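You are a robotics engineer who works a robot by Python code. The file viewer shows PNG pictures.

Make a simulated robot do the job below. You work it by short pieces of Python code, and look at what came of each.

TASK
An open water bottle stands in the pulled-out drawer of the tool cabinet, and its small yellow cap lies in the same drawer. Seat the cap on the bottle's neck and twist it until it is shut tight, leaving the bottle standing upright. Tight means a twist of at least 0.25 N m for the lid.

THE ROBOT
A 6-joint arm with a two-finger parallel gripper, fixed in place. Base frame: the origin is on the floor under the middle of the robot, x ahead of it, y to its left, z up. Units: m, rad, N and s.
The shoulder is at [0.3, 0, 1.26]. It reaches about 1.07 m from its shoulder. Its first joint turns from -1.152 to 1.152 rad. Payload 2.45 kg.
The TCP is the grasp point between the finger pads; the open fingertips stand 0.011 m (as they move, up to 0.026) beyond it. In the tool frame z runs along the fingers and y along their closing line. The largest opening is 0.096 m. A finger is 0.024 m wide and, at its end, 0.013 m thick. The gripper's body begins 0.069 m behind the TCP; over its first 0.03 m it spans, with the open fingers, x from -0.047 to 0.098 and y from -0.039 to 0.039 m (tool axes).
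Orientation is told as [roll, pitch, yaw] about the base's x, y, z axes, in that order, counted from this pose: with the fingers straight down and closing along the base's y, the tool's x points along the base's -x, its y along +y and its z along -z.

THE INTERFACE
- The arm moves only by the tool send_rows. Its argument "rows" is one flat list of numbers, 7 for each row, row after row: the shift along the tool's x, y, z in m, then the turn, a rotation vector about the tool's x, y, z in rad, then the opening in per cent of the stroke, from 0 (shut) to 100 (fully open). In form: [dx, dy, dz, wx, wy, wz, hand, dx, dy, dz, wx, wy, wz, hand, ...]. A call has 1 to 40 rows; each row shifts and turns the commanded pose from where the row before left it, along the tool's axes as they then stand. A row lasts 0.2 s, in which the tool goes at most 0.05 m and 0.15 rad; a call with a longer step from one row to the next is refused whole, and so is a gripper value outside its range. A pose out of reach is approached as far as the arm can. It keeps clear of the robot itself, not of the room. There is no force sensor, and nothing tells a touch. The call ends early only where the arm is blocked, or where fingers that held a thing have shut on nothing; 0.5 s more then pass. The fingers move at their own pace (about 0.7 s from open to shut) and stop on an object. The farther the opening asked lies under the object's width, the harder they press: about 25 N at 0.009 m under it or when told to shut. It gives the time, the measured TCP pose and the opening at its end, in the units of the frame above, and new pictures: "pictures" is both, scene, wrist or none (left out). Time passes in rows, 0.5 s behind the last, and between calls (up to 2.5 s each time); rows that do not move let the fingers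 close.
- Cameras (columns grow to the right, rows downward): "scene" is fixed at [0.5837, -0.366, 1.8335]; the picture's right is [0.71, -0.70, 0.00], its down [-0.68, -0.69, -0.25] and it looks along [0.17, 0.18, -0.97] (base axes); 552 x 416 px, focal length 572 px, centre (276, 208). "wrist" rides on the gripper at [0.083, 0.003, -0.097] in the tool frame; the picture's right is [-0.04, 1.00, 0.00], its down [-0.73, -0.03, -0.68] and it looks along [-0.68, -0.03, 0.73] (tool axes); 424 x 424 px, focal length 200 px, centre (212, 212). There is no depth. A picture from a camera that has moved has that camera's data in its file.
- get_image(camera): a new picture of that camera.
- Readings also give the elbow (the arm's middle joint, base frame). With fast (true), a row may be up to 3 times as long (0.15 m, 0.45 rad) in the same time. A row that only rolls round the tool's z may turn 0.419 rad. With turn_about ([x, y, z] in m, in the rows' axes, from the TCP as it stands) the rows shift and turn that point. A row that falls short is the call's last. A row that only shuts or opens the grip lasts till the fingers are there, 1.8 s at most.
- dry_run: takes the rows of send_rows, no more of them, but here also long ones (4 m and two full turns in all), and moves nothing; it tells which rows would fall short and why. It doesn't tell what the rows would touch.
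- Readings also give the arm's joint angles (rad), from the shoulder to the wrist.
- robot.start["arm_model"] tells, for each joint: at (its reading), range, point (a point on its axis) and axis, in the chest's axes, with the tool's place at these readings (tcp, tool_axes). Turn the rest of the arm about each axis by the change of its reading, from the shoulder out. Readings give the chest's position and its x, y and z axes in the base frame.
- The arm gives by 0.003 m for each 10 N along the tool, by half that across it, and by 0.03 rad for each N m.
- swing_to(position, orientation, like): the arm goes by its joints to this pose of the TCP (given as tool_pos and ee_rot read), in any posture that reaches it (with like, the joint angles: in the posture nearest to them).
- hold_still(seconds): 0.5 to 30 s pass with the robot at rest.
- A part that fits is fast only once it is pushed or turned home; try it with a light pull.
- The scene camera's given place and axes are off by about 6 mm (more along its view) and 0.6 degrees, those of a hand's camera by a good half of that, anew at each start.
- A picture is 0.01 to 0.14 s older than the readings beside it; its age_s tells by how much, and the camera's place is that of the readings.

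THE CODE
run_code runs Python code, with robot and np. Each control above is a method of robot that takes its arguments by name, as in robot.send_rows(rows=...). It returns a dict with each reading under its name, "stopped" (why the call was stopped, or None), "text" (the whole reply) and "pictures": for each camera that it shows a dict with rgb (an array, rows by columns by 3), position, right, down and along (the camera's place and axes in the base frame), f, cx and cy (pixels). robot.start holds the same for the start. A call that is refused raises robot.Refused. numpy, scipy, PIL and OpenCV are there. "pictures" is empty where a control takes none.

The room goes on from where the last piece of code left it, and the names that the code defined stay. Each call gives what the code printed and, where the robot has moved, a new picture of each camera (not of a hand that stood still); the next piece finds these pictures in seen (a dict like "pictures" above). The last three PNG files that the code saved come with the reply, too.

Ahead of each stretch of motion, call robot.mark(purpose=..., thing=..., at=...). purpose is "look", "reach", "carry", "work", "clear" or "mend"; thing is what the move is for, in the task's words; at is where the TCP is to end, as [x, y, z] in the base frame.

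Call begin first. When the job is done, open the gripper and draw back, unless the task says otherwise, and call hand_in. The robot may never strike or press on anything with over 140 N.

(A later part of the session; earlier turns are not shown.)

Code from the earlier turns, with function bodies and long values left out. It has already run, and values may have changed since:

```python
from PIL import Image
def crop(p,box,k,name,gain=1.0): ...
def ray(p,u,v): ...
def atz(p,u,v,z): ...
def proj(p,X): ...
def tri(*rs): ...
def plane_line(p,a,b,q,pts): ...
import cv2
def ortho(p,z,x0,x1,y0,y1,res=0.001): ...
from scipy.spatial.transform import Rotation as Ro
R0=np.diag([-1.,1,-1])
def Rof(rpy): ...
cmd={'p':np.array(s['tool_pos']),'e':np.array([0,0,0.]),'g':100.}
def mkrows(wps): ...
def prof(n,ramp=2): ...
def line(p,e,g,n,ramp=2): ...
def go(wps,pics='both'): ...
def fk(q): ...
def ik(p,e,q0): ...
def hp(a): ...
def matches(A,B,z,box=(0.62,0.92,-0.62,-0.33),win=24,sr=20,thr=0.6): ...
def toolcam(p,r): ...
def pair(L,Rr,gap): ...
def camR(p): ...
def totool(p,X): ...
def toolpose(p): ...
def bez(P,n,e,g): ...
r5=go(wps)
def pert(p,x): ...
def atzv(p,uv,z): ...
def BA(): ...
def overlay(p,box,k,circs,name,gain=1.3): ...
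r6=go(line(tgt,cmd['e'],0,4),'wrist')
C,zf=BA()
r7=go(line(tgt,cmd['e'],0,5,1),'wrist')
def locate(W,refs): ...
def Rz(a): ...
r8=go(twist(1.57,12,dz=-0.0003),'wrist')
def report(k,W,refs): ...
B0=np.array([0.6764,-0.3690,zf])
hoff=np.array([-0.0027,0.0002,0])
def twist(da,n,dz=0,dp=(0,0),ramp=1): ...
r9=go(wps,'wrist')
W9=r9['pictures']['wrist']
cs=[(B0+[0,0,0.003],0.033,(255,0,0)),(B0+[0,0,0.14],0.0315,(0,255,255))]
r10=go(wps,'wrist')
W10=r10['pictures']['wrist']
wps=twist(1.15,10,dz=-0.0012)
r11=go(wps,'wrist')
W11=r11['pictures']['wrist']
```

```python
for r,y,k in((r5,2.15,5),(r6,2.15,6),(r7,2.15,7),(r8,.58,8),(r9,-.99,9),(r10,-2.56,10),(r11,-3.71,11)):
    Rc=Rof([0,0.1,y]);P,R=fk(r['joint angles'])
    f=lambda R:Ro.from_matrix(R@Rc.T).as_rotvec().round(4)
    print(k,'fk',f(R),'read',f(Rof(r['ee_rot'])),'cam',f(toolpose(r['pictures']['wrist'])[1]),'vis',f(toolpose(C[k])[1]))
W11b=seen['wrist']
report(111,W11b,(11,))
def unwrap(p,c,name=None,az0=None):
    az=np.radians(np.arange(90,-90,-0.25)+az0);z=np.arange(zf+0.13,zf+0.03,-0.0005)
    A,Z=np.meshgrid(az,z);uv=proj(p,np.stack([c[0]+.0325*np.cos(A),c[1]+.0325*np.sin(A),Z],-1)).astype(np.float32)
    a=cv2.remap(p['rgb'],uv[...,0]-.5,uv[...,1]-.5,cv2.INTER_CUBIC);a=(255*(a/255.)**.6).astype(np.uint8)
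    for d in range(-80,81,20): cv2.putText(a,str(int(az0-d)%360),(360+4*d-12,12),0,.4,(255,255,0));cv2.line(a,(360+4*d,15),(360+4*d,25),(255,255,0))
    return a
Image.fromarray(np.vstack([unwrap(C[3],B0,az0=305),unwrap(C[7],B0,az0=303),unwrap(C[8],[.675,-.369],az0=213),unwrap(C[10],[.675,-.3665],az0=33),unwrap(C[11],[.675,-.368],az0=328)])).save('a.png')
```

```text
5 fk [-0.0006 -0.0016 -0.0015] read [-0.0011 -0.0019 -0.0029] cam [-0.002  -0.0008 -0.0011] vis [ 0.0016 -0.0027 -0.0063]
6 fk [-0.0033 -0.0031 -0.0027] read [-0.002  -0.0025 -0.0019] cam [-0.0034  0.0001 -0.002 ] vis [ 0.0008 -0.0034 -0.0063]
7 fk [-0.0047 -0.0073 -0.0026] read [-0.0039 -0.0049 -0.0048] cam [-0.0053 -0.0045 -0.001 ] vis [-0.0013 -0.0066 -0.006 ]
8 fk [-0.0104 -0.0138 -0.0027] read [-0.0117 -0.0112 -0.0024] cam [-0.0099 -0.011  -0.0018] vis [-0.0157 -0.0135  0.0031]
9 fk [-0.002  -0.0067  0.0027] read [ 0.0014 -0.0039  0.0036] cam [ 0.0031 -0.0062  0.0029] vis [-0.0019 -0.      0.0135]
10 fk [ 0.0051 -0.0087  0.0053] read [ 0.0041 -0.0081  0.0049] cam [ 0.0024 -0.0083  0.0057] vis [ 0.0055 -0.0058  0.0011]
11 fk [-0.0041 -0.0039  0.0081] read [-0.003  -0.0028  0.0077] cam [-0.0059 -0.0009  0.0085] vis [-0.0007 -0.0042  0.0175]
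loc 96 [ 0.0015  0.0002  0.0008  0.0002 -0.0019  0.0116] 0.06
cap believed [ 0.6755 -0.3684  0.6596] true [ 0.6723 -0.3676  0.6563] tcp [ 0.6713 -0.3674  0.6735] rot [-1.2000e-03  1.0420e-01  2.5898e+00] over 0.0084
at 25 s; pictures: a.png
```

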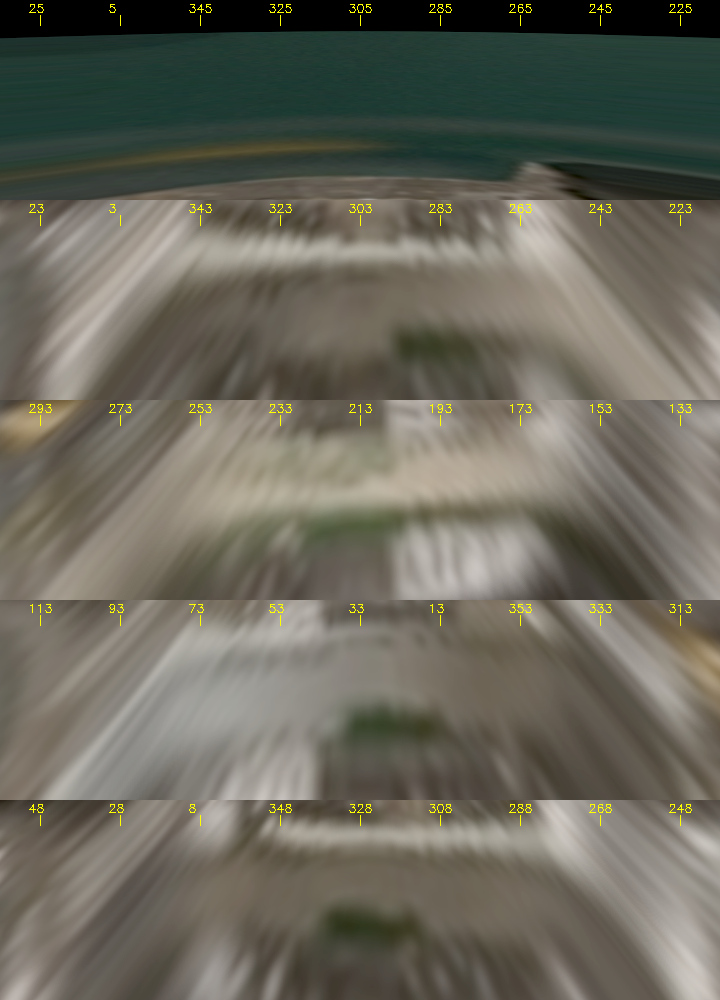

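```python
tgt=cmd['p']+[0,0,0.0085]
robot.mark(purpose='work',thing='yellow cap',at=[float(x) for x in tgt])
r12=go(line(tgt,cmd['e'],0,3,1),'wrist')
W12=r12['pictures']['wrist']
report(12,W12,(11,111))
def errs(r,k):
    Rc=Rof(cmd['e']);P,R=fk(r['joint angles'])
    f=lambda R:Ro.from_matrix(R@Rc.T).as_rotvec().round(4)
    print(k,'fk',f(R),'read',f(Rof(r['ee_rot'])),'cam',f(toolpose(r['pictures']['wrist'])[1]),'vis',f(toolpose(C[k])[1]))
errs(r12,12)
Image.fromarray(np.hstack([overlay(C[k],(167,85,257,215),8,cs,None,1.5) for k in (11,12)])).save('a.png')
```

```text
t: 25.9
tool_pos: [0.6699, -0.3654, 0.6727]
ee_rot: [0.004, 0.102, 2.577]
finger_gap: 0.0316
joint angles: [0.789, 0.148, 0.0, 1.703, 0.021, -1.749, 2.923]
elbow: [0.3734, -0.0744, 0.8273]
joints allow a turn about the tool's z of: [0.0, -5.934]
chest position: [0.3024, -0.0, 1.2582]
chest axes: [[1.0, 0.0, -0.0016], [0.0, 1.0, 0.0003], [0.0016, -0.0003, 1.0]]
stopped None cmd {'p': array([ 0.672467  , -0.36458641,  0.6712    ]), 'e': array([ 0.  ,  0.1 , -3.71]), 'g': np.float64(0.0)}
loc 184 [ 0.0008  0.001   0.0012 -0.0004 -0.0001 -0.0001] 0.08
cap believed [ 0.6749 -0.3675  0.6599] true [ 0.6717 -0.3667  0.6565] tcp [ 0.6707 -0.3665  0.6738] rot [-3.0000e-04  1.0260e-01  2.5707e+00] over 0.0002
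12 fk [-0.0041 -0.0022  0.0027] read [-0.0044  0.0004  0.0034] cam [-0.0053 -0.0008  0.001 ] vis [-0.0012 -0.0023 -0.0025]
at 26 s; pictures: scene, wrist, a.png
```

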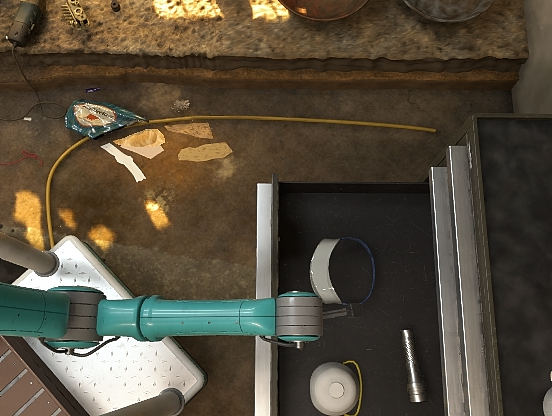

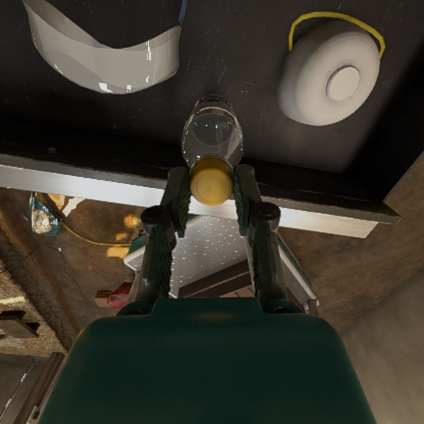

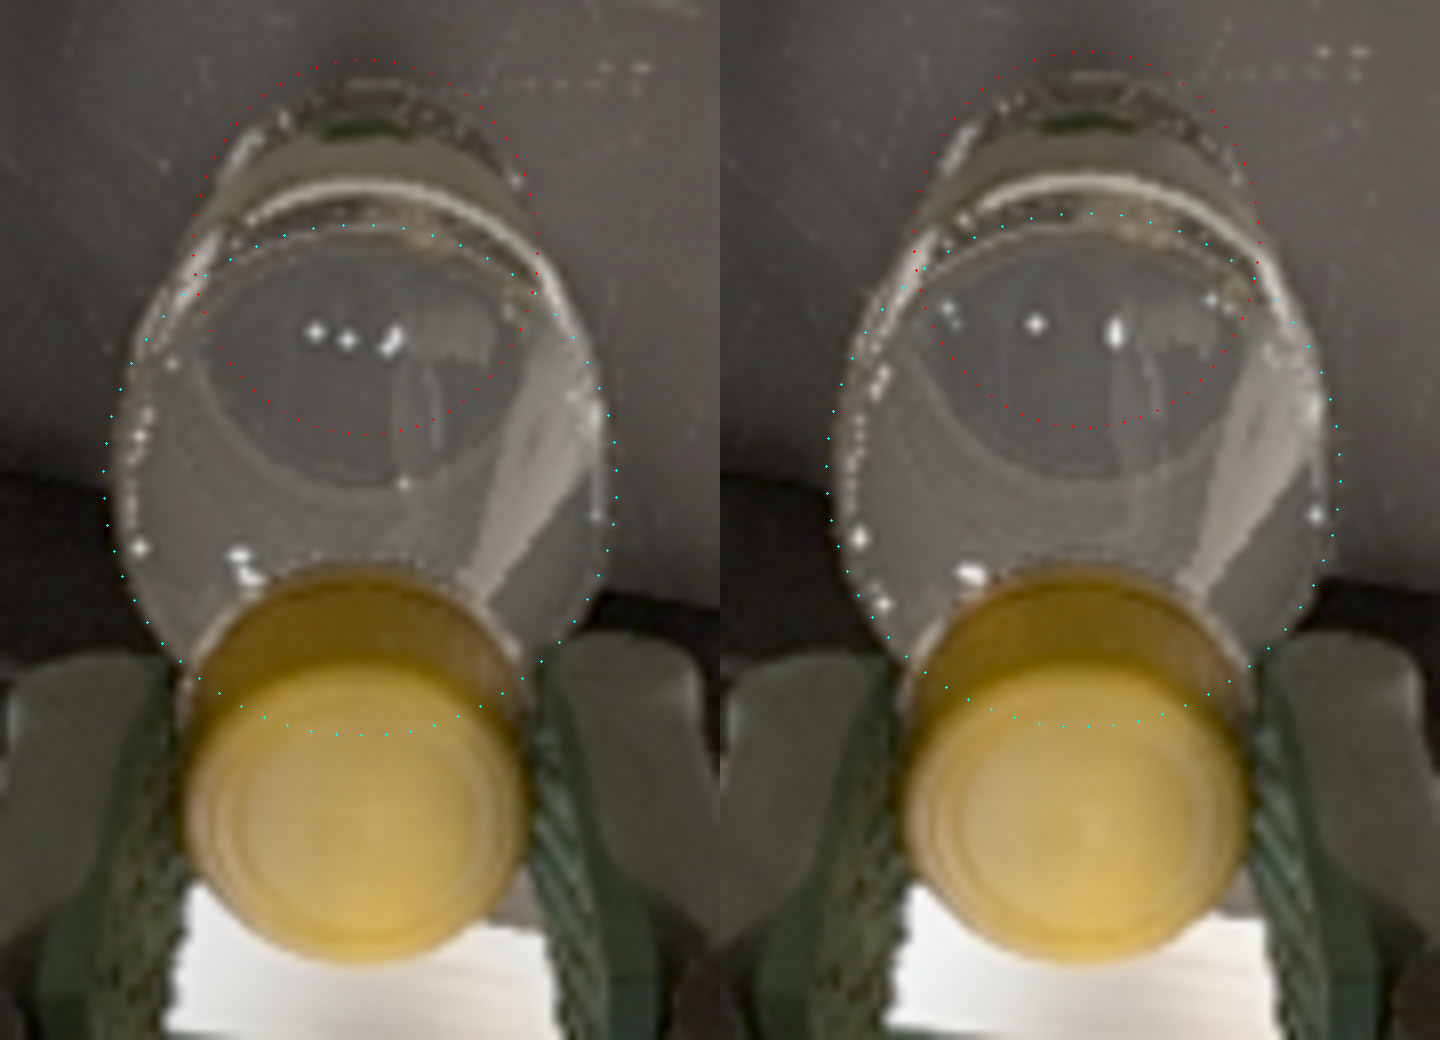

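```python
c=cmd['p']+Rz(cmd['e'][2])@hoff+[0,0,-0.0015]
robot.mark(purpose='reach',thing='yellow cap',at=[float(x) for x in c])
wps=[(cmd['p'],cmd['e'],47)]+[(p,e,47) for p,e,g in line(c,[0,0,-2.55],47,9,1)]+[(c,np.array([0,0,-2.55]),0)]
r13=go(wps,'wrist');hoff=np.zeros(3)
W13=r13['pictures']['wrist']
report(13,W13,(1,2,10,12));errs(r13,13)
Image.fromarray(np.hstack([overlay(C[k],(167,65,257,215),7,cs,None,1.5) for k in (10,13)])).save('a.png')
```

```text
t: 29.7
tool_pos: [0.6732, -0.367, 0.6718]
ee_rot: [-0.003, 0.001, -2.547]
finger_gap: 0.0314
joint angles: [0.778, 0.204, 0.0, 1.627, 0.002, -1.834, 1.772]
elbow: [0.3899, -0.093, 0.8307]
joints allow a turn about the tool's z of: [1.222, -4.712]
chest position: [0.3024, -0.0001, 1.2582]
chest axes: [[1.0, 0.0, -0.0017], [0.0, 1.0, 0.0004], [0.0017, -0.0004, 1.0]]
stopped None cmd {'p': array([ 0.67463479, -0.36620835,  0.6697    ]), 'e': array([ 0.  ,  0.  , -2.55]), 'g': 0}
loc 351 [ 0.0007 -0.      0.0006  0.0006 -0.0029  0.0002] 0.08
cap believed [ 0.6757 -0.3652  0.6573] true [ 0.6733 -0.368   0.6543] tcp [ 0.6742 -0.3679  0.6715] rot [-6.0000e-03  1.4000e-03 -2.5533e+00] over -0.0006
13 fk [0.0035 0.0007 0.0005] read [0.003  0.0008 0.003 ] cam [0.0024 0.0017 0.0004] vis [ 0.0058  0.0022 -0.0033]
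at 30 s; pictures: scene, wrist, a.png
```

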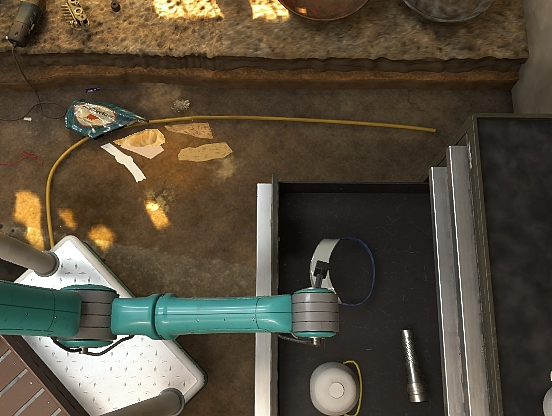

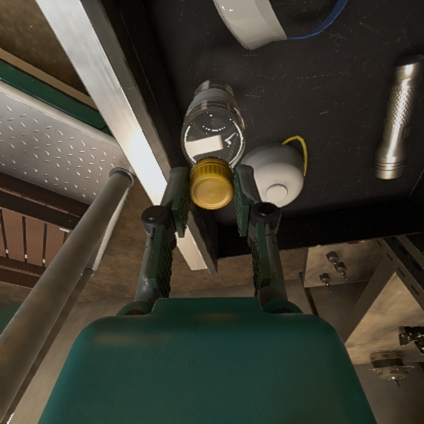

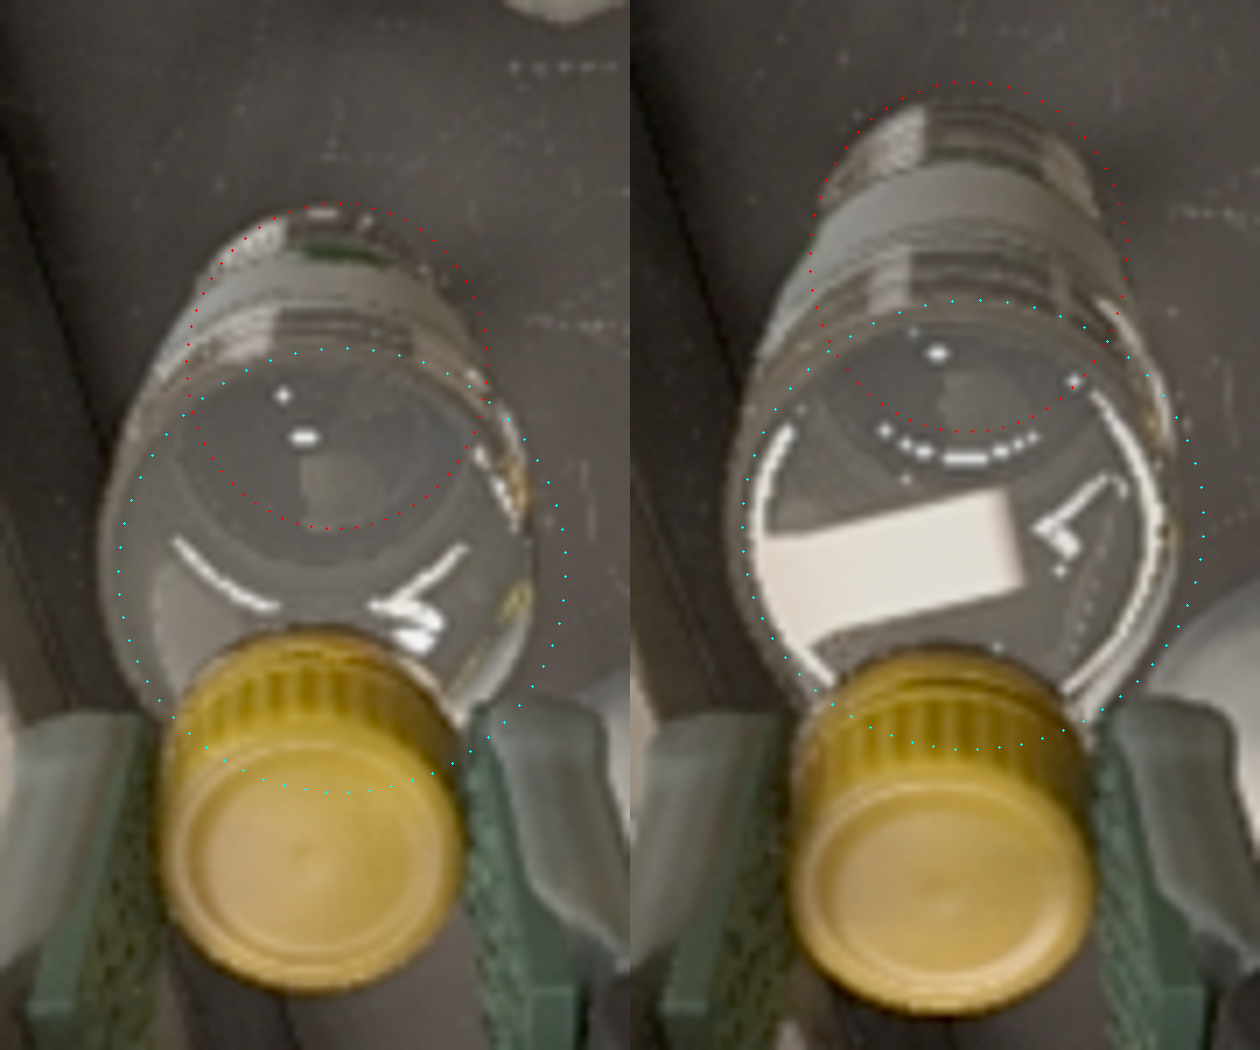

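```python
tgt=cmd['p']+[0,0,-0.0138]
robot.mark(purpose='work',thing='yellow cap',at=[float(x) for x in tgt])
wps=line(tgt,cmd['e'],0,4,1)+[(tgt,np.array([0,0,-2.55-0.5*t]),0) for t in prof(6,1)]
r14=go(wps,'wrist')
W14=r14['pictures']['wrist']
report(14,W14,(1,2,13,12));errs(r14,14)
Image.fromarray(np.hstack([overlay(C[k],(167,65,257,215),7,cs,None,1.5) for k in (13,14)])).save('a.png')
```

```text
t: 32.0
tool_pos: [0.6743, -0.368, 0.6701]
ee_rot: [0.007, 0.002, -3.044]
finger_gap: 0.0314
joint angles: [0.778, 0.206, 0.0, 1.623, 0.0, -1.822, 2.265]
elbow: [0.3918, -0.0903, 0.8301]
joints allow a turn about the tool's z of: [0.698, -5.236]
chest position: [0.3018, 0.0004, 1.2584]
chest axes: [[1.0, 0.0, -0.0012], [0.0, 1.0, 0.0], [0.0012, 0.0, 1.0]]
stopped None cmd {'p': array([ 0.67463479, -0.36620835,  0.6559    ]), 'e': array([ 0.  ,  0.  , -3.05]), 'g': 0}
loc 283 [ 0.0004 -0.0006  0.0007  0.0001 -0.0014  0.007 ] 0.1
cap believed [ 0.6777 -0.3682  0.6566] true [ 0.6744 -0.3695  0.6536] tcp [ 0.6752 -0.3698  0.6708] rot [ 2.400e-03  3.200e-03 -3.041e+00] over 0.0125
14 fk [-0.0049 -0.0051  0.007 ] read [-0.0068 -0.0027  0.006 ] cam [-0.0062 -0.0036  0.0058] vis [-0.0021 -0.0034  0.009 ]
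at 32 s; pictures: scene, wrist, a.png
```

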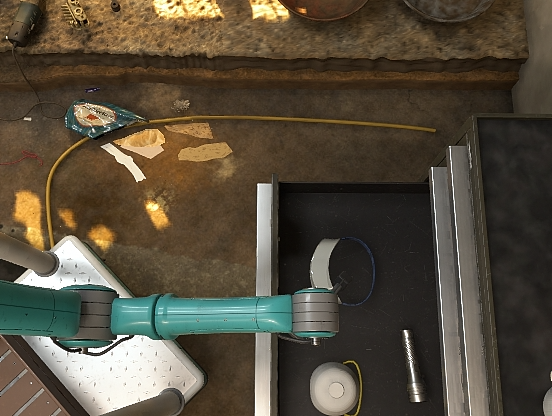

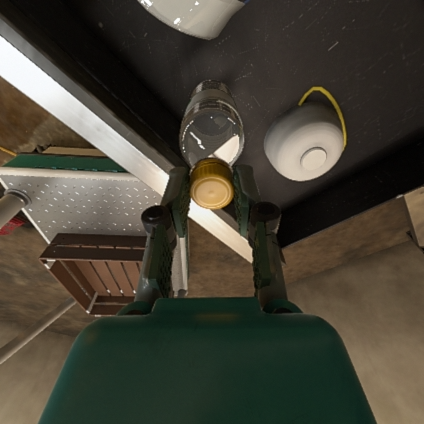

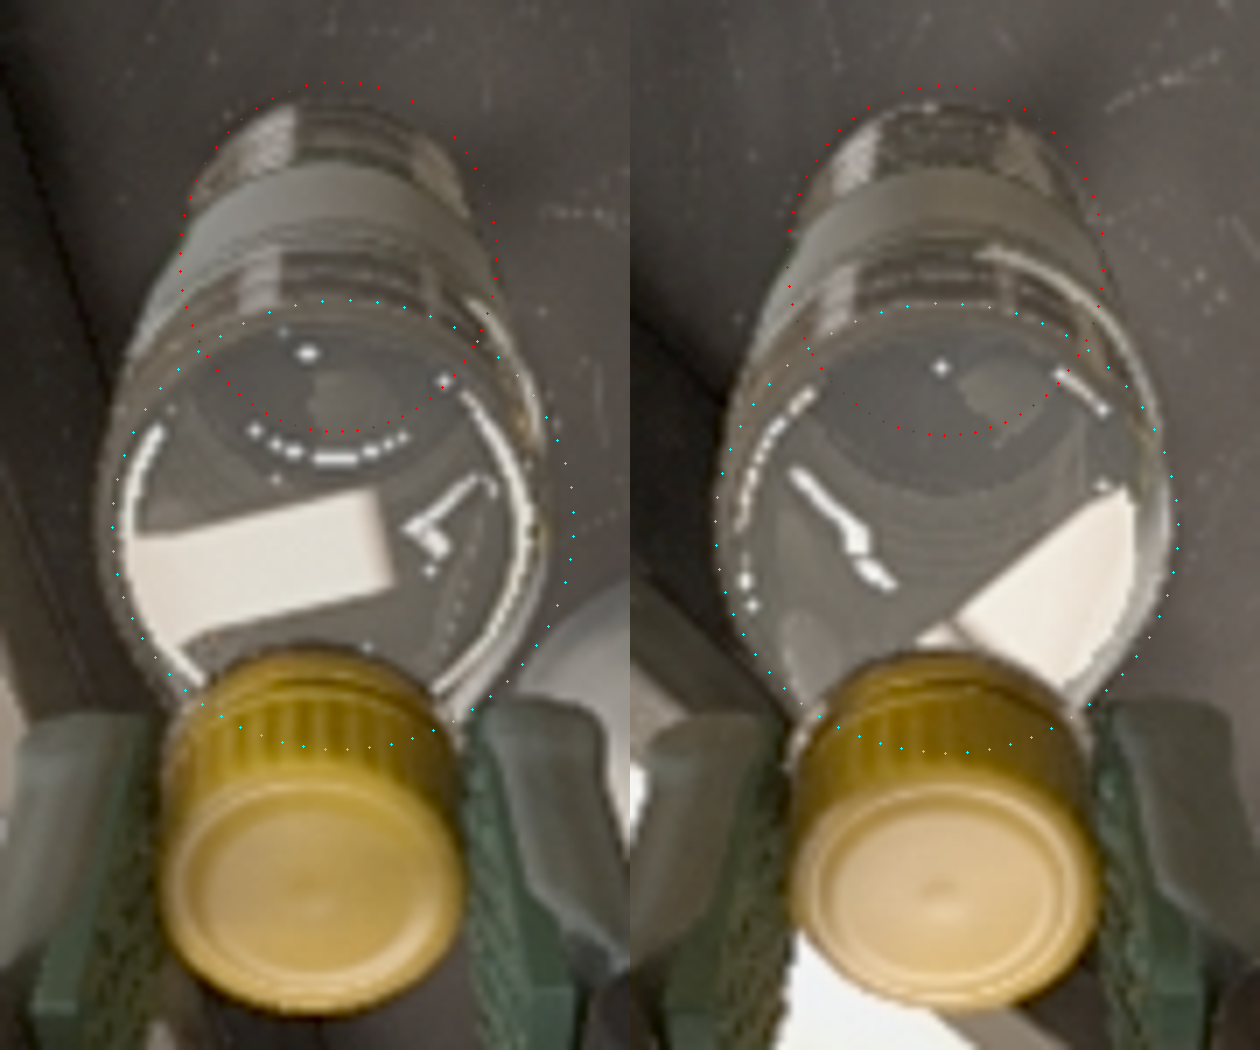

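```python
W14b=seen['wrist'];report(141,W14b,(14,))
def unwrap(p,c,az0,rad=.0325,z0=0.13,z1=0.03,dz=.0005,gain=2.2):
    az=np.radians(np.arange(90,-90,-0.125)+az0);z=np.arange(zf+z0,zf+z1,-dz)
    A,Z=np.meshgrid(az,z);uv=proj(p,np.stack([c[0]+rad*np.cos(A),c[1]+rad*np.sin(A),Z],-1)).astype(np.float32)
    a=cv2.remap(p['rgb'],uv[...,0]-.5,uv[...,1]-.5,cv2.INTER_CUBIC);a=np.clip(a*gain,0,255).astype(np.uint8)
    for d in range(-80,81,10): cv2.putText(a,str(int(az0-d)%360),(720+8*d-12,12),0,.4,(255,0,0));cv2.line(a,(720+8*d,15),(720+8*d,25),(255,0,0))
    return a
Image.fromarray(np.vstack([unwrap(C[12],[.675,-.3675],327),unwrap(C[13],[.675,-.367],34),unwrap(C[14],[.675,-.368],6),unwrap(C[141],[.675,-.368],6)])).save('a.png')
Image.fromarray(np.hstack([np.clip(overlay(C[k],(187,75,237,115),16,[],None,1.0)*2.2,0,255).astype(np.uint8) for k in (13,14)])).save('b.png')
Image.fromarray(np.vstack([np.clip(overlay(C[k],(182,152,242,182),18,[],None,1.0)*1.7,0,255).astype(np.uint8) for k in (13,14)])).save('c.png')
```

```text
loc 149 [ 0.0003 -0.0005  0.0006  0.     -0.0018  0.0068] 0.05
cap believed [ 0.6777 -0.3681  0.6565] true [ 0.6743 -0.3695  0.6534] tcp [ 0.6751 -0.3697  0.6707] rot [ 2.5000e-03  3.5000e-03 -3.0412e+00] over 0.0124
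at 32 s; pictures: a.png, b.png, c.png
```

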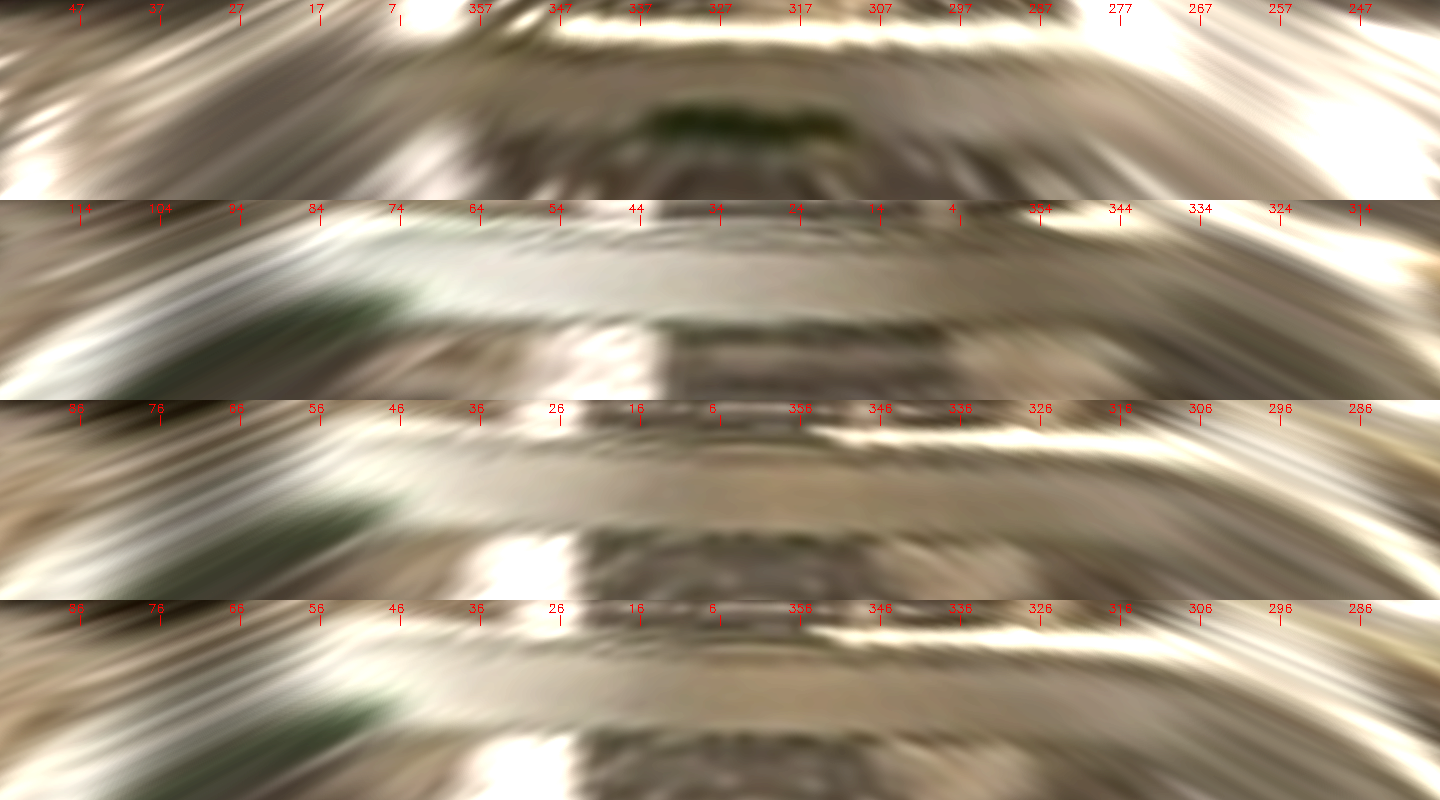

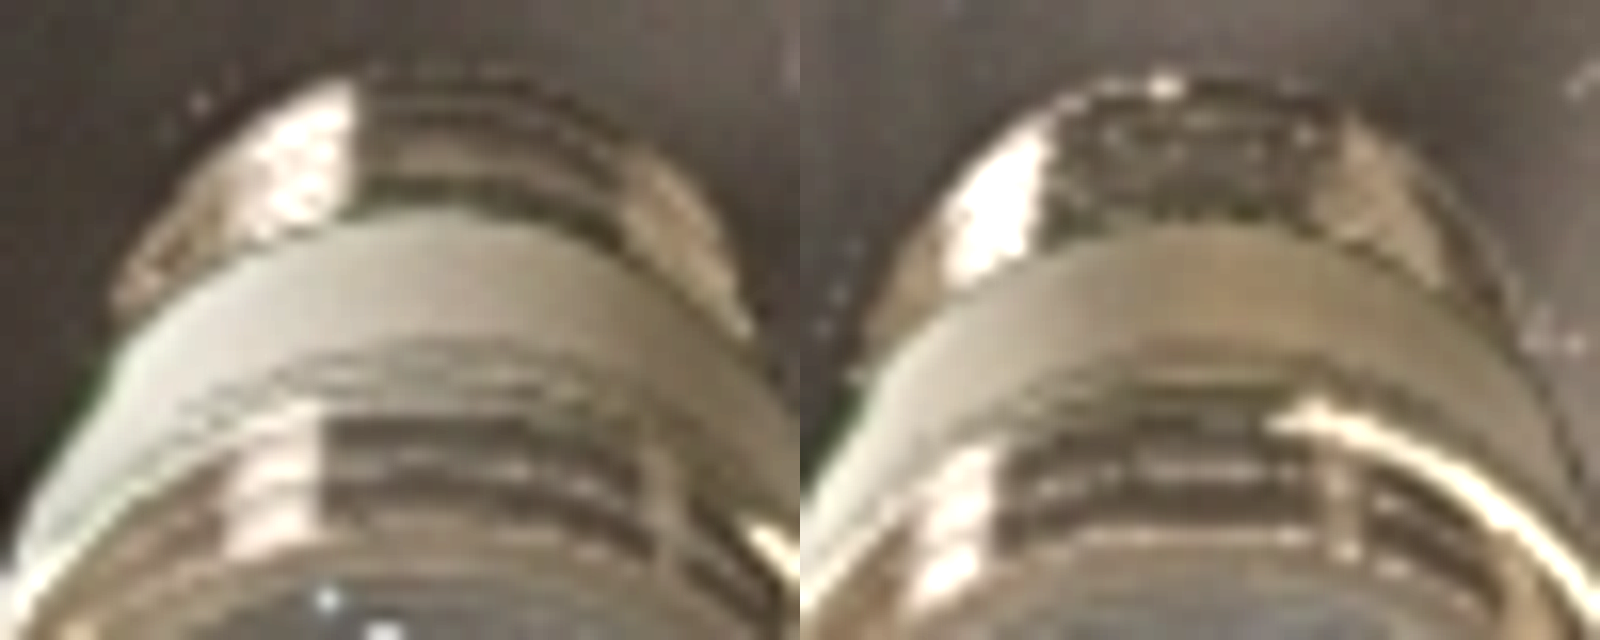

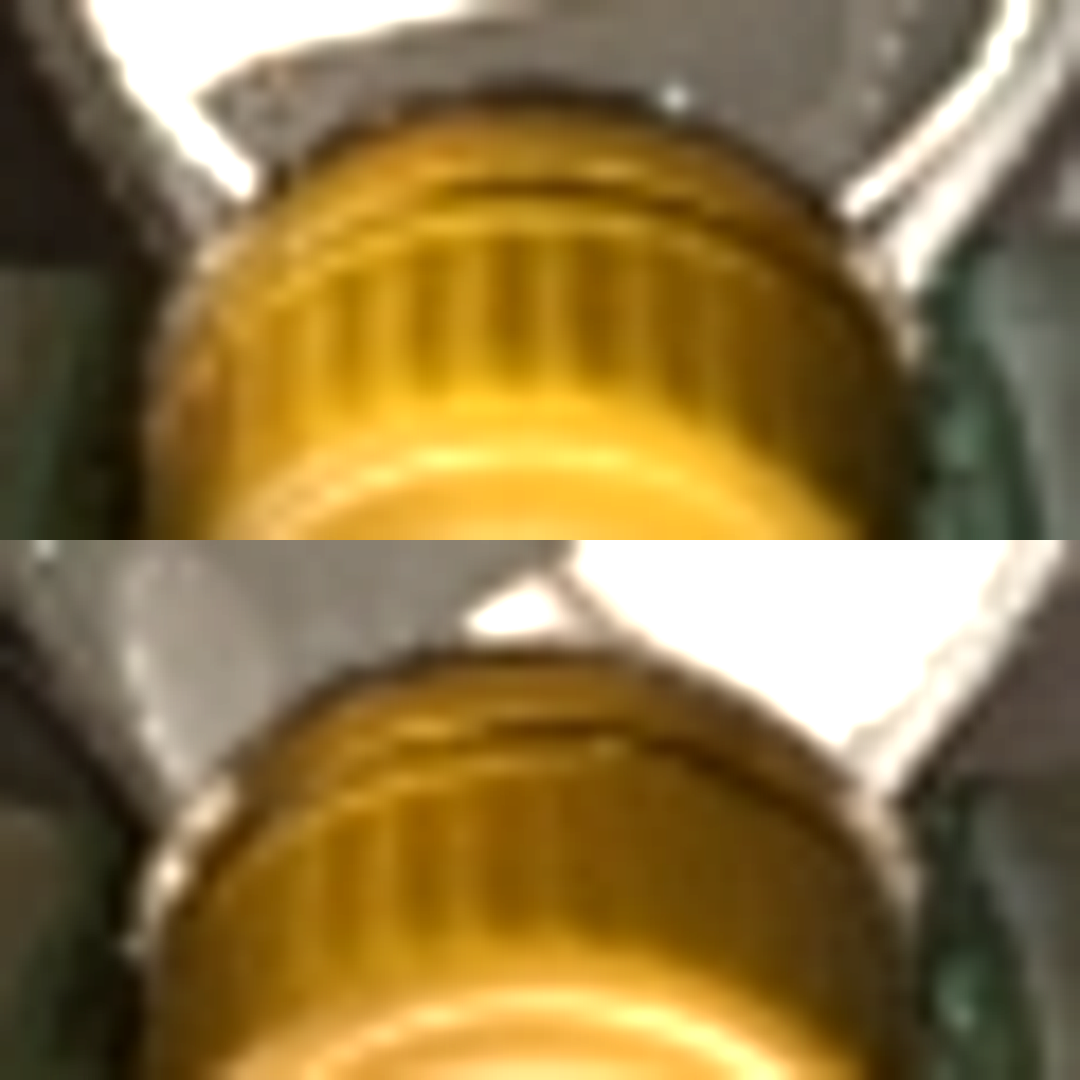

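```python
tgt=cmd['p']+[0,0,-0.0055]
robot.mark(purpose='work',thing='yellow cap',at=[float(x) for x in tgt])
wps=line(tgt,cmd['e'],0,2,1)+[(tgt,np.array([0,0,-3.05-t]),0) for t in np.cumsum([.03,.05,.05,.04,.025,.015,.01,.005])]
r15=go(wps,'wrist')
W15=r15['pictures']['wrist']
report(15,W15,(14,141,13,12));errs(r15,15)
Image.fromarray(np.hstack([overlay(C[k],(167,65,257,215),7,cs,None,1.5) for k in (14,15)])).save('b.png')
azc=lambda k:np.degrees(Ro.from_matrix(toolpose(C[k])[1]@R0.T).as_euler('xyz')[2])+180
Image.fromarray(np.vstack([unwrap(C[9],[.6755,-.369],azc(9),gain=1.6),unwrap(C[13],[.675,-.367],azc(13)),unwrap(C[14],[.675,-.368],azc(14)),unwrap(C[15],[.675,-.368],azc(15))])).save('a.png')
```

```text
t: 34.1
tool_pos: [0.6743, -0.3677, 0.6658]
ee_rot: [0.004, 0.008, 3.022]
finger_gap: 0.0309
joint angles: [0.778, 0.204, 0.0, 1.613, 0.002, -1.81, 2.485]
elbow: [0.3914, -0.0912, 0.8337]
joints allow a turn about the tool's z of: [0.524, -5.411]
chest position: [0.3018, 0.0006, 1.2585]
chest axes: [[1.0, 0.0001, -0.0011], [-0.0001, 1.0, -0.0001], [0.0011, 0.0001, 1.0]]
stopped None cmd {'p': array([ 0.67463479, -0.36620835,  0.6504    ]), 'e': array([ 0.   ,  0.   , -3.275]), 'g': 0}
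loc 339 [ 0.0004  0.0004  0.0007 -0.0004  0.0007  0.0011] 0.08
cap believed [ 0.6781 -0.368   0.652 ] true [ 0.6745 -0.3686  0.6489] tcp [ 0.6752 -0.369   0.6662] rot [1.7000e-03 6.0000e-03 3.0196e+00] over 0.0134
15 fk [-0.0036 -0.0064  0.0125] read [-0.005  -0.0074  0.0138] cam [-0.0064 -0.0071  0.014 ] vis [-0.0025 -0.0058  0.0114]
at 34 s; pictures: scene, wrist, b.png, a.png
```

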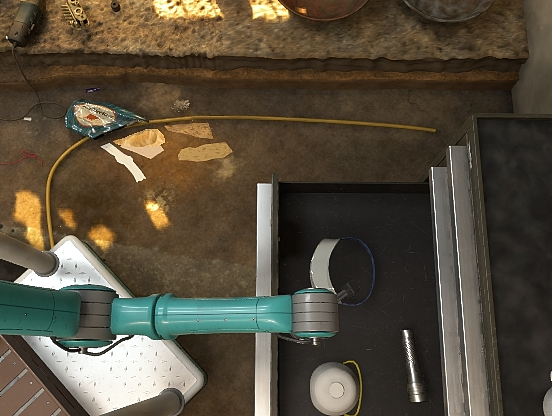

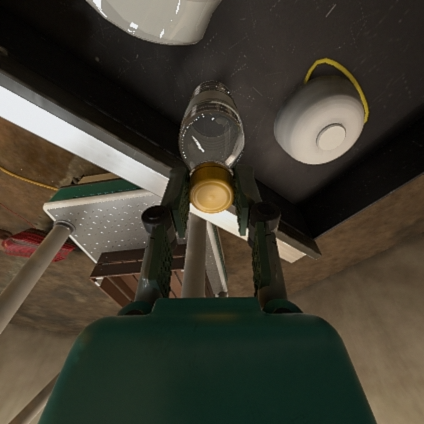

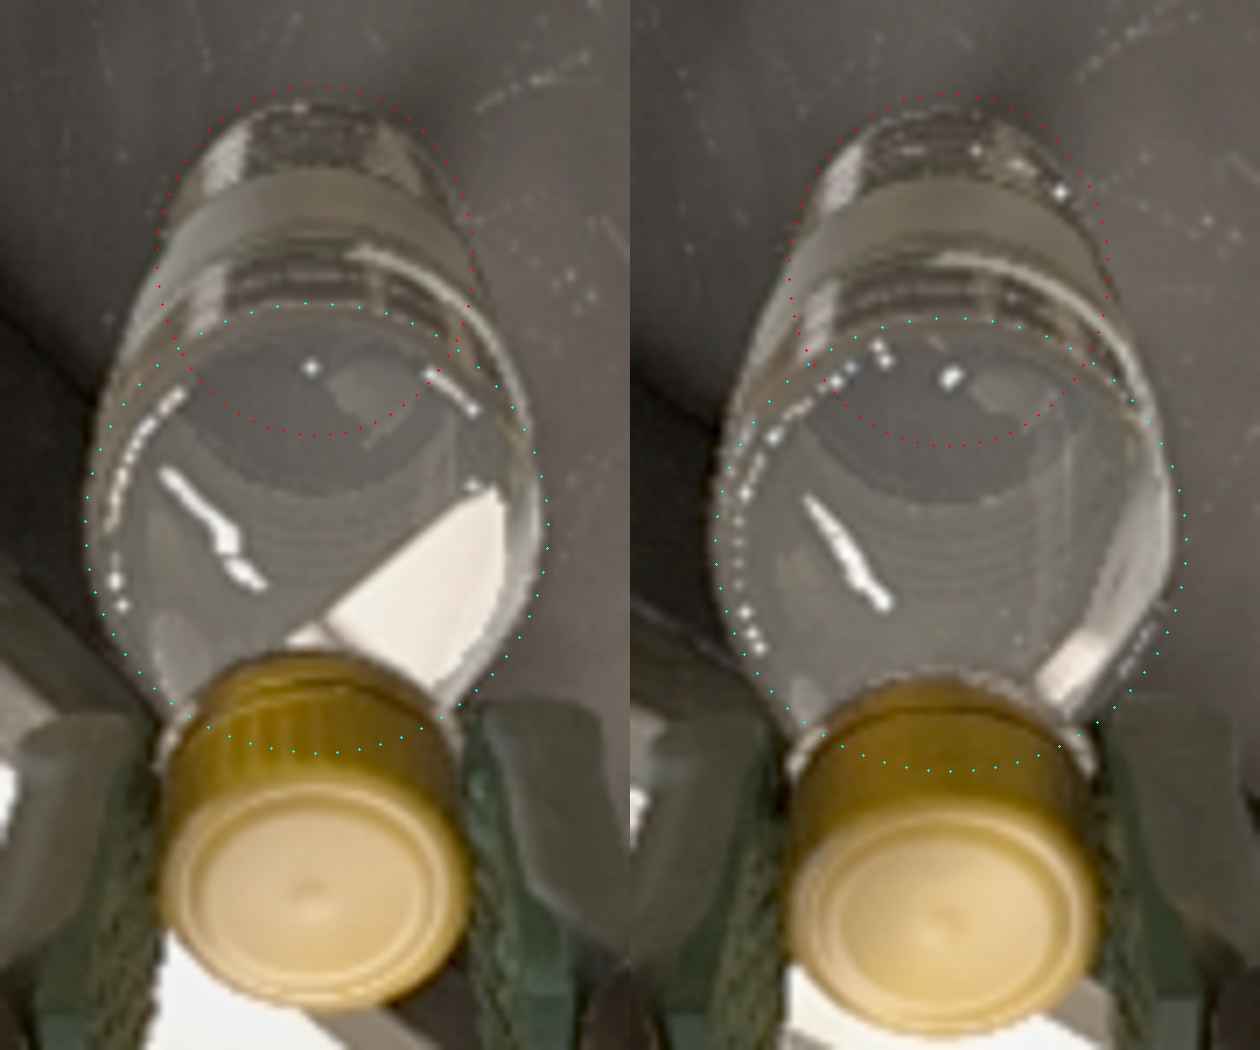

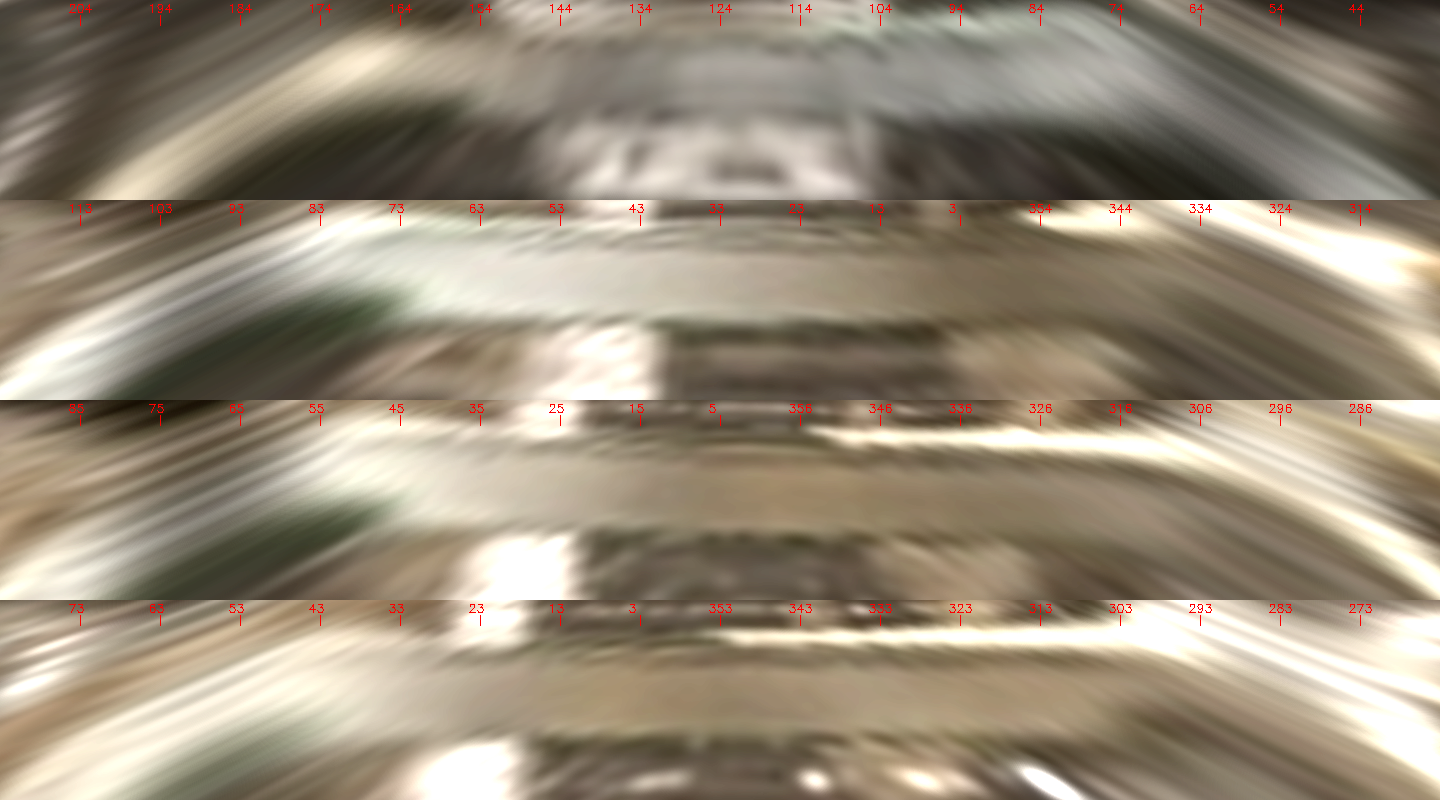

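```python
print([ (k,r['pictures']['wrist']['age_s']) for k,r in ((8,r8),(9,r9),(10,r10),(11,r11),(14,r14),(15,r15))], np.array_equal(W14['rgb'],W14b['rgb']))
r16=robot.get_image(camera='wrist');print(r16['text'])
report(16,r16['pictures']['wrist'],(14,15,13,12))
if 'joint angles' in r16: errs(r16,16)
```

```text
[(8, 0.112), (9, 0.084), (10, 0.089), (11, 0.094), (14, 0.09), (15, 0.094)] False
taken
loc 353 [ 0.0003  0.0003  0.0007 -0.0001  0.0004  0.0009] 0.06
cap believed [ 0.678  -0.3681  0.6519] true [ 0.6745 -0.3687  0.6489] tcp [ 0.6751 -0.3691  0.6662] rot [1.4000e-03 6.2000e-03 3.0193e+00] over 0.0134
at 34 s; pictures: none, as the robot has not moved
```

```python
tgt=cmd['p']+[0,0,0.0136]
robot.mark(purpose='work',thing='yellow cap',at=[float(x) for x in tgt])
r17=go(line(tgt,cmd['e'],0,4,1),'wrist')
W17=robot.get_image(camera='wrist')['pictures']['wrist']
report(17,W17,(14,15,16,12));errs(r17,17)
Image.fromarray(np.hstack([overlay(C[k],(167,65,257,225),7,cs,None,1.7) for k in (16,17)])).save('b.png')
Image.fromarray(np.vstack([unwrap(C[k],[.675,-.368],azc(k)) for k in (14,16,17)])).save('a.png')
```

```text
t: 35.2
tool_pos: [0.6736, -0.3676, 0.6658]
ee_rot: [0.004, 0.007, 3.01]
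finger_gap: 0.0309
joint angles: [0.782, 0.199, 0.0, 1.621, 0.005, -1.813, 2.494]
elbow: [0.3906, -0.092, 0.8334]
joints allow a turn about the tool's z of: [0.524, -5.411]
chest position: [0.3024, -0.0001, 1.2582]
chest axes: [[1.0, 0.0, -0.0017], [0.0, 1.0, 0.0004], [0.0017, -0.0004, 1.0]]
stopped None cmd {'p': array([ 0.67463479, -0.36620835,  0.664     ]), 'e': array([ 0.   ,  0.   , -3.275]), 'g': np.float64(0.0)}
loc 351 [ 0.0005 -0.0004  0.0012  0.0004 -0.0012 -0.0013] 0.07
cap believed [ 0.6763 -0.3678  0.6523] true [ 0.6728 -0.3683  0.6492] tcp [ 0.6734 -0.3688  0.6665] rot [-1.7000e-03  7.7000e-03  3.0036e+00] over 0.0001
17 fk [-0.0015 -0.0085  0.0002] read [-0.0049 -0.0064  0.0018] cam [-0.0041 -0.0073  0.0006] vis [ 0.0006 -0.0079 -0.0045]
at 35 s; pictures: scene, wrist, b.png, a.png
```

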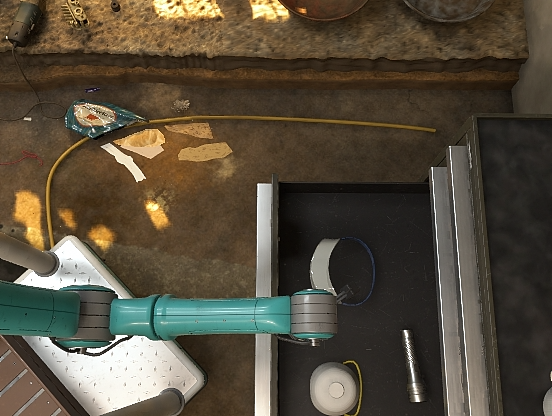

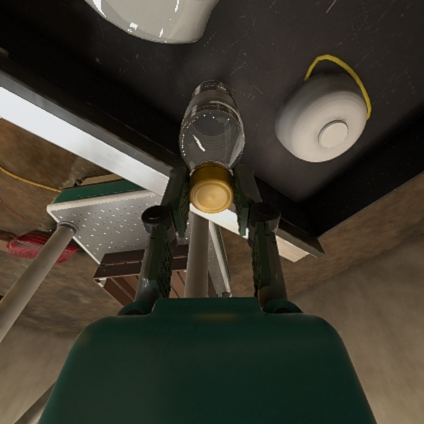

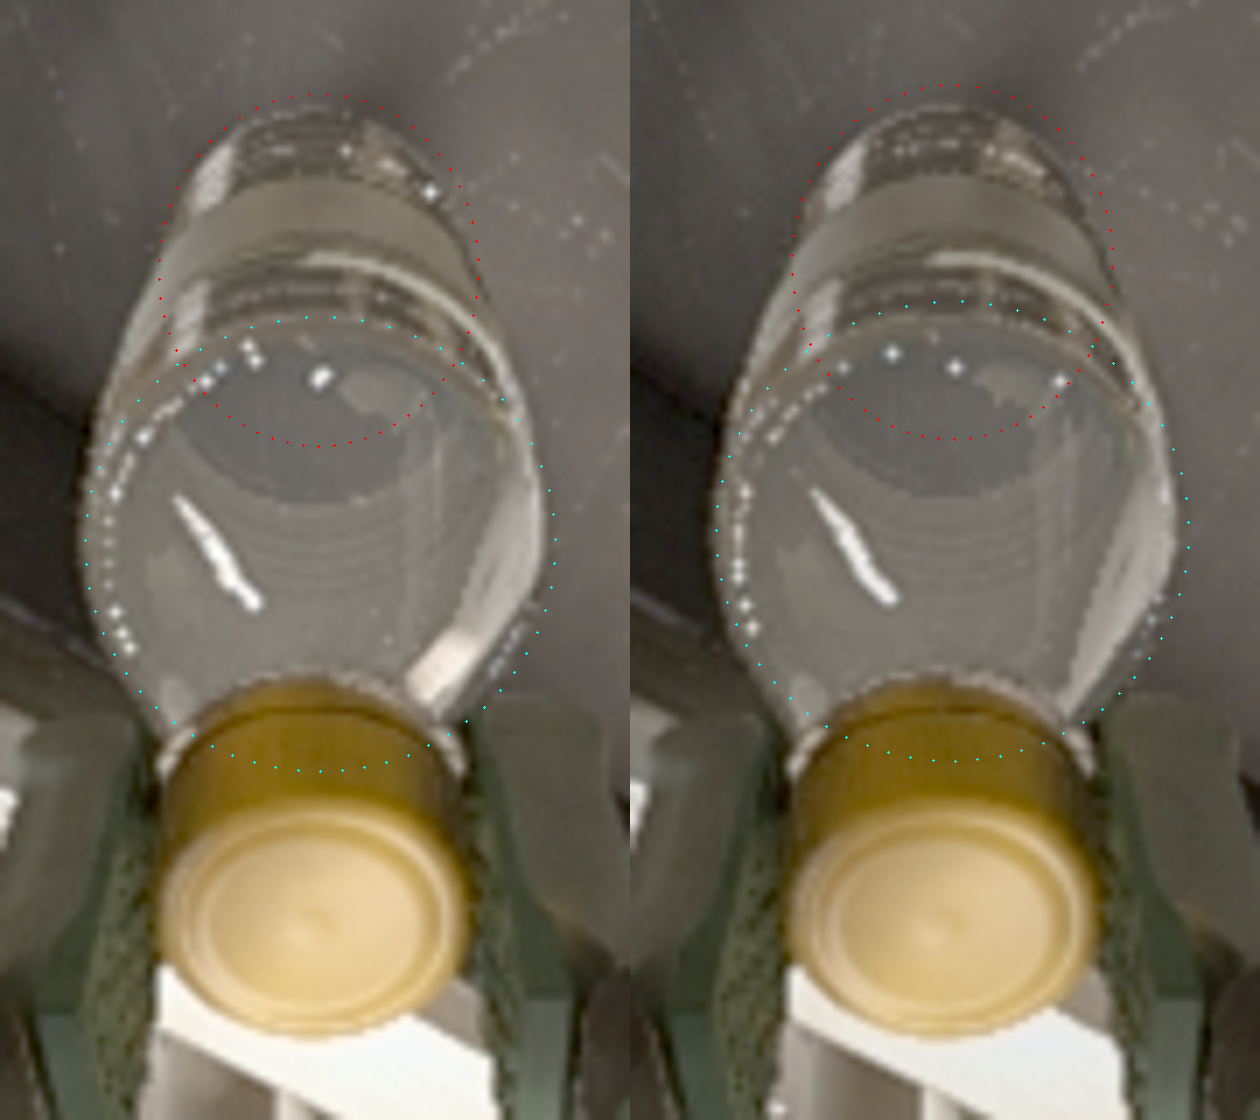

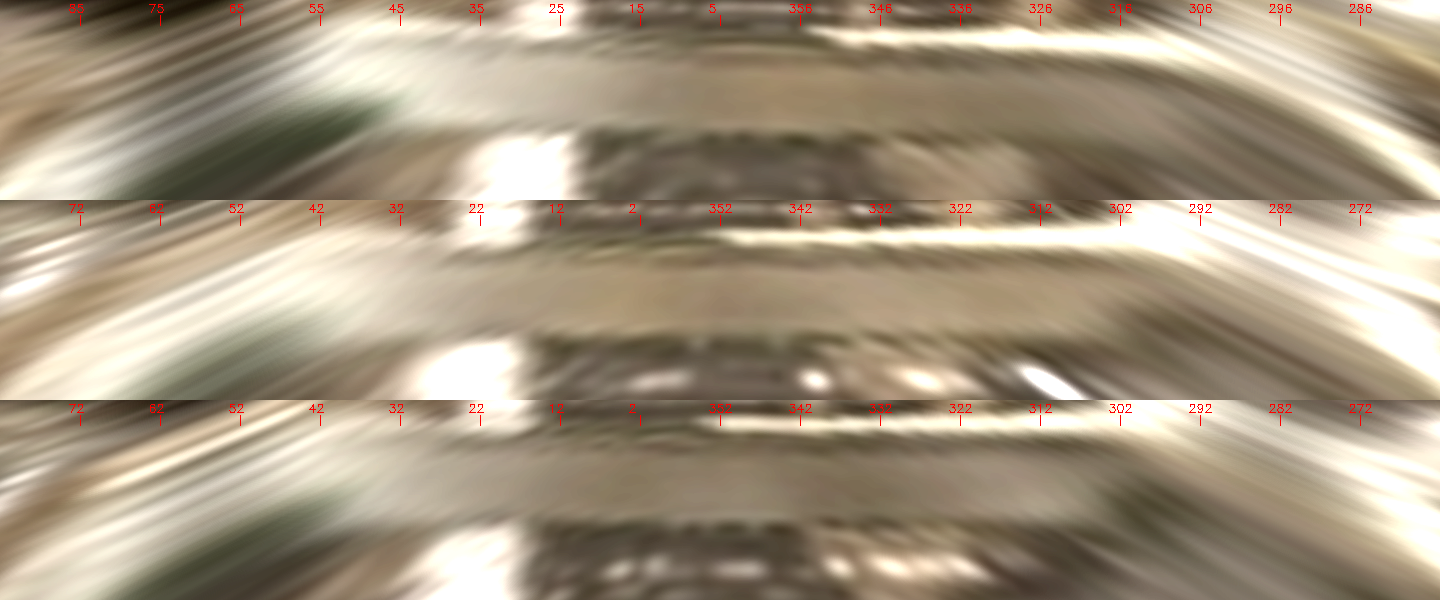

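```python
tgt=np.array([0.715,-0.385,0.755])
wps=[(cmd['p'],cmd['e'],70)]+bez([cmd['p'],cmd['p']+[0,0,0.05],cmd['p']+[0,0,0.075],tgt],6,[0,0.12,-3.275],100)
d=robot.dry_run(rows=mkrows(wps))['text'];print(d)
if d.startswith('every row'):
    robot.mark(purpose='clear',thing='water bottle',at=[float(x) for x in tgt])
    r18=go(wps)
    W18=r18['pictures']['wrist'];crop(W18,(150,80,280,210),8,'a.png',1.5)
```

```text
every row is in reach
t: 37.6
tool_pos: [0.7136, -0.386, 0.7579]
ee_rot: [-0.001, 0.119, 3.007]
finger_gap: 0.0959
joint angles: [0.78, 0.295, 0.0, 1.723, 0.077, -1.918, 2.524]
elbow: [0.4202, -0.1177, 0.8469]
joints allow a turn about the tool's z of: [0.349, -5.411]
chest position: [0.3019, -0.0005, 1.2595]
chest axes: [[1.0, 0.0, -0.0017], [0.0, 1.0, 0.0005], [0.0017, -0.0005, 1.0]]
stopped None cmd {'p': array([ 0.715, -0.385,  0.755]), 'e': array([ 0.   ,  0.12 , -3.275]), 'g': 100}
at 38 s; pictures: scene, wrist, a.png
```

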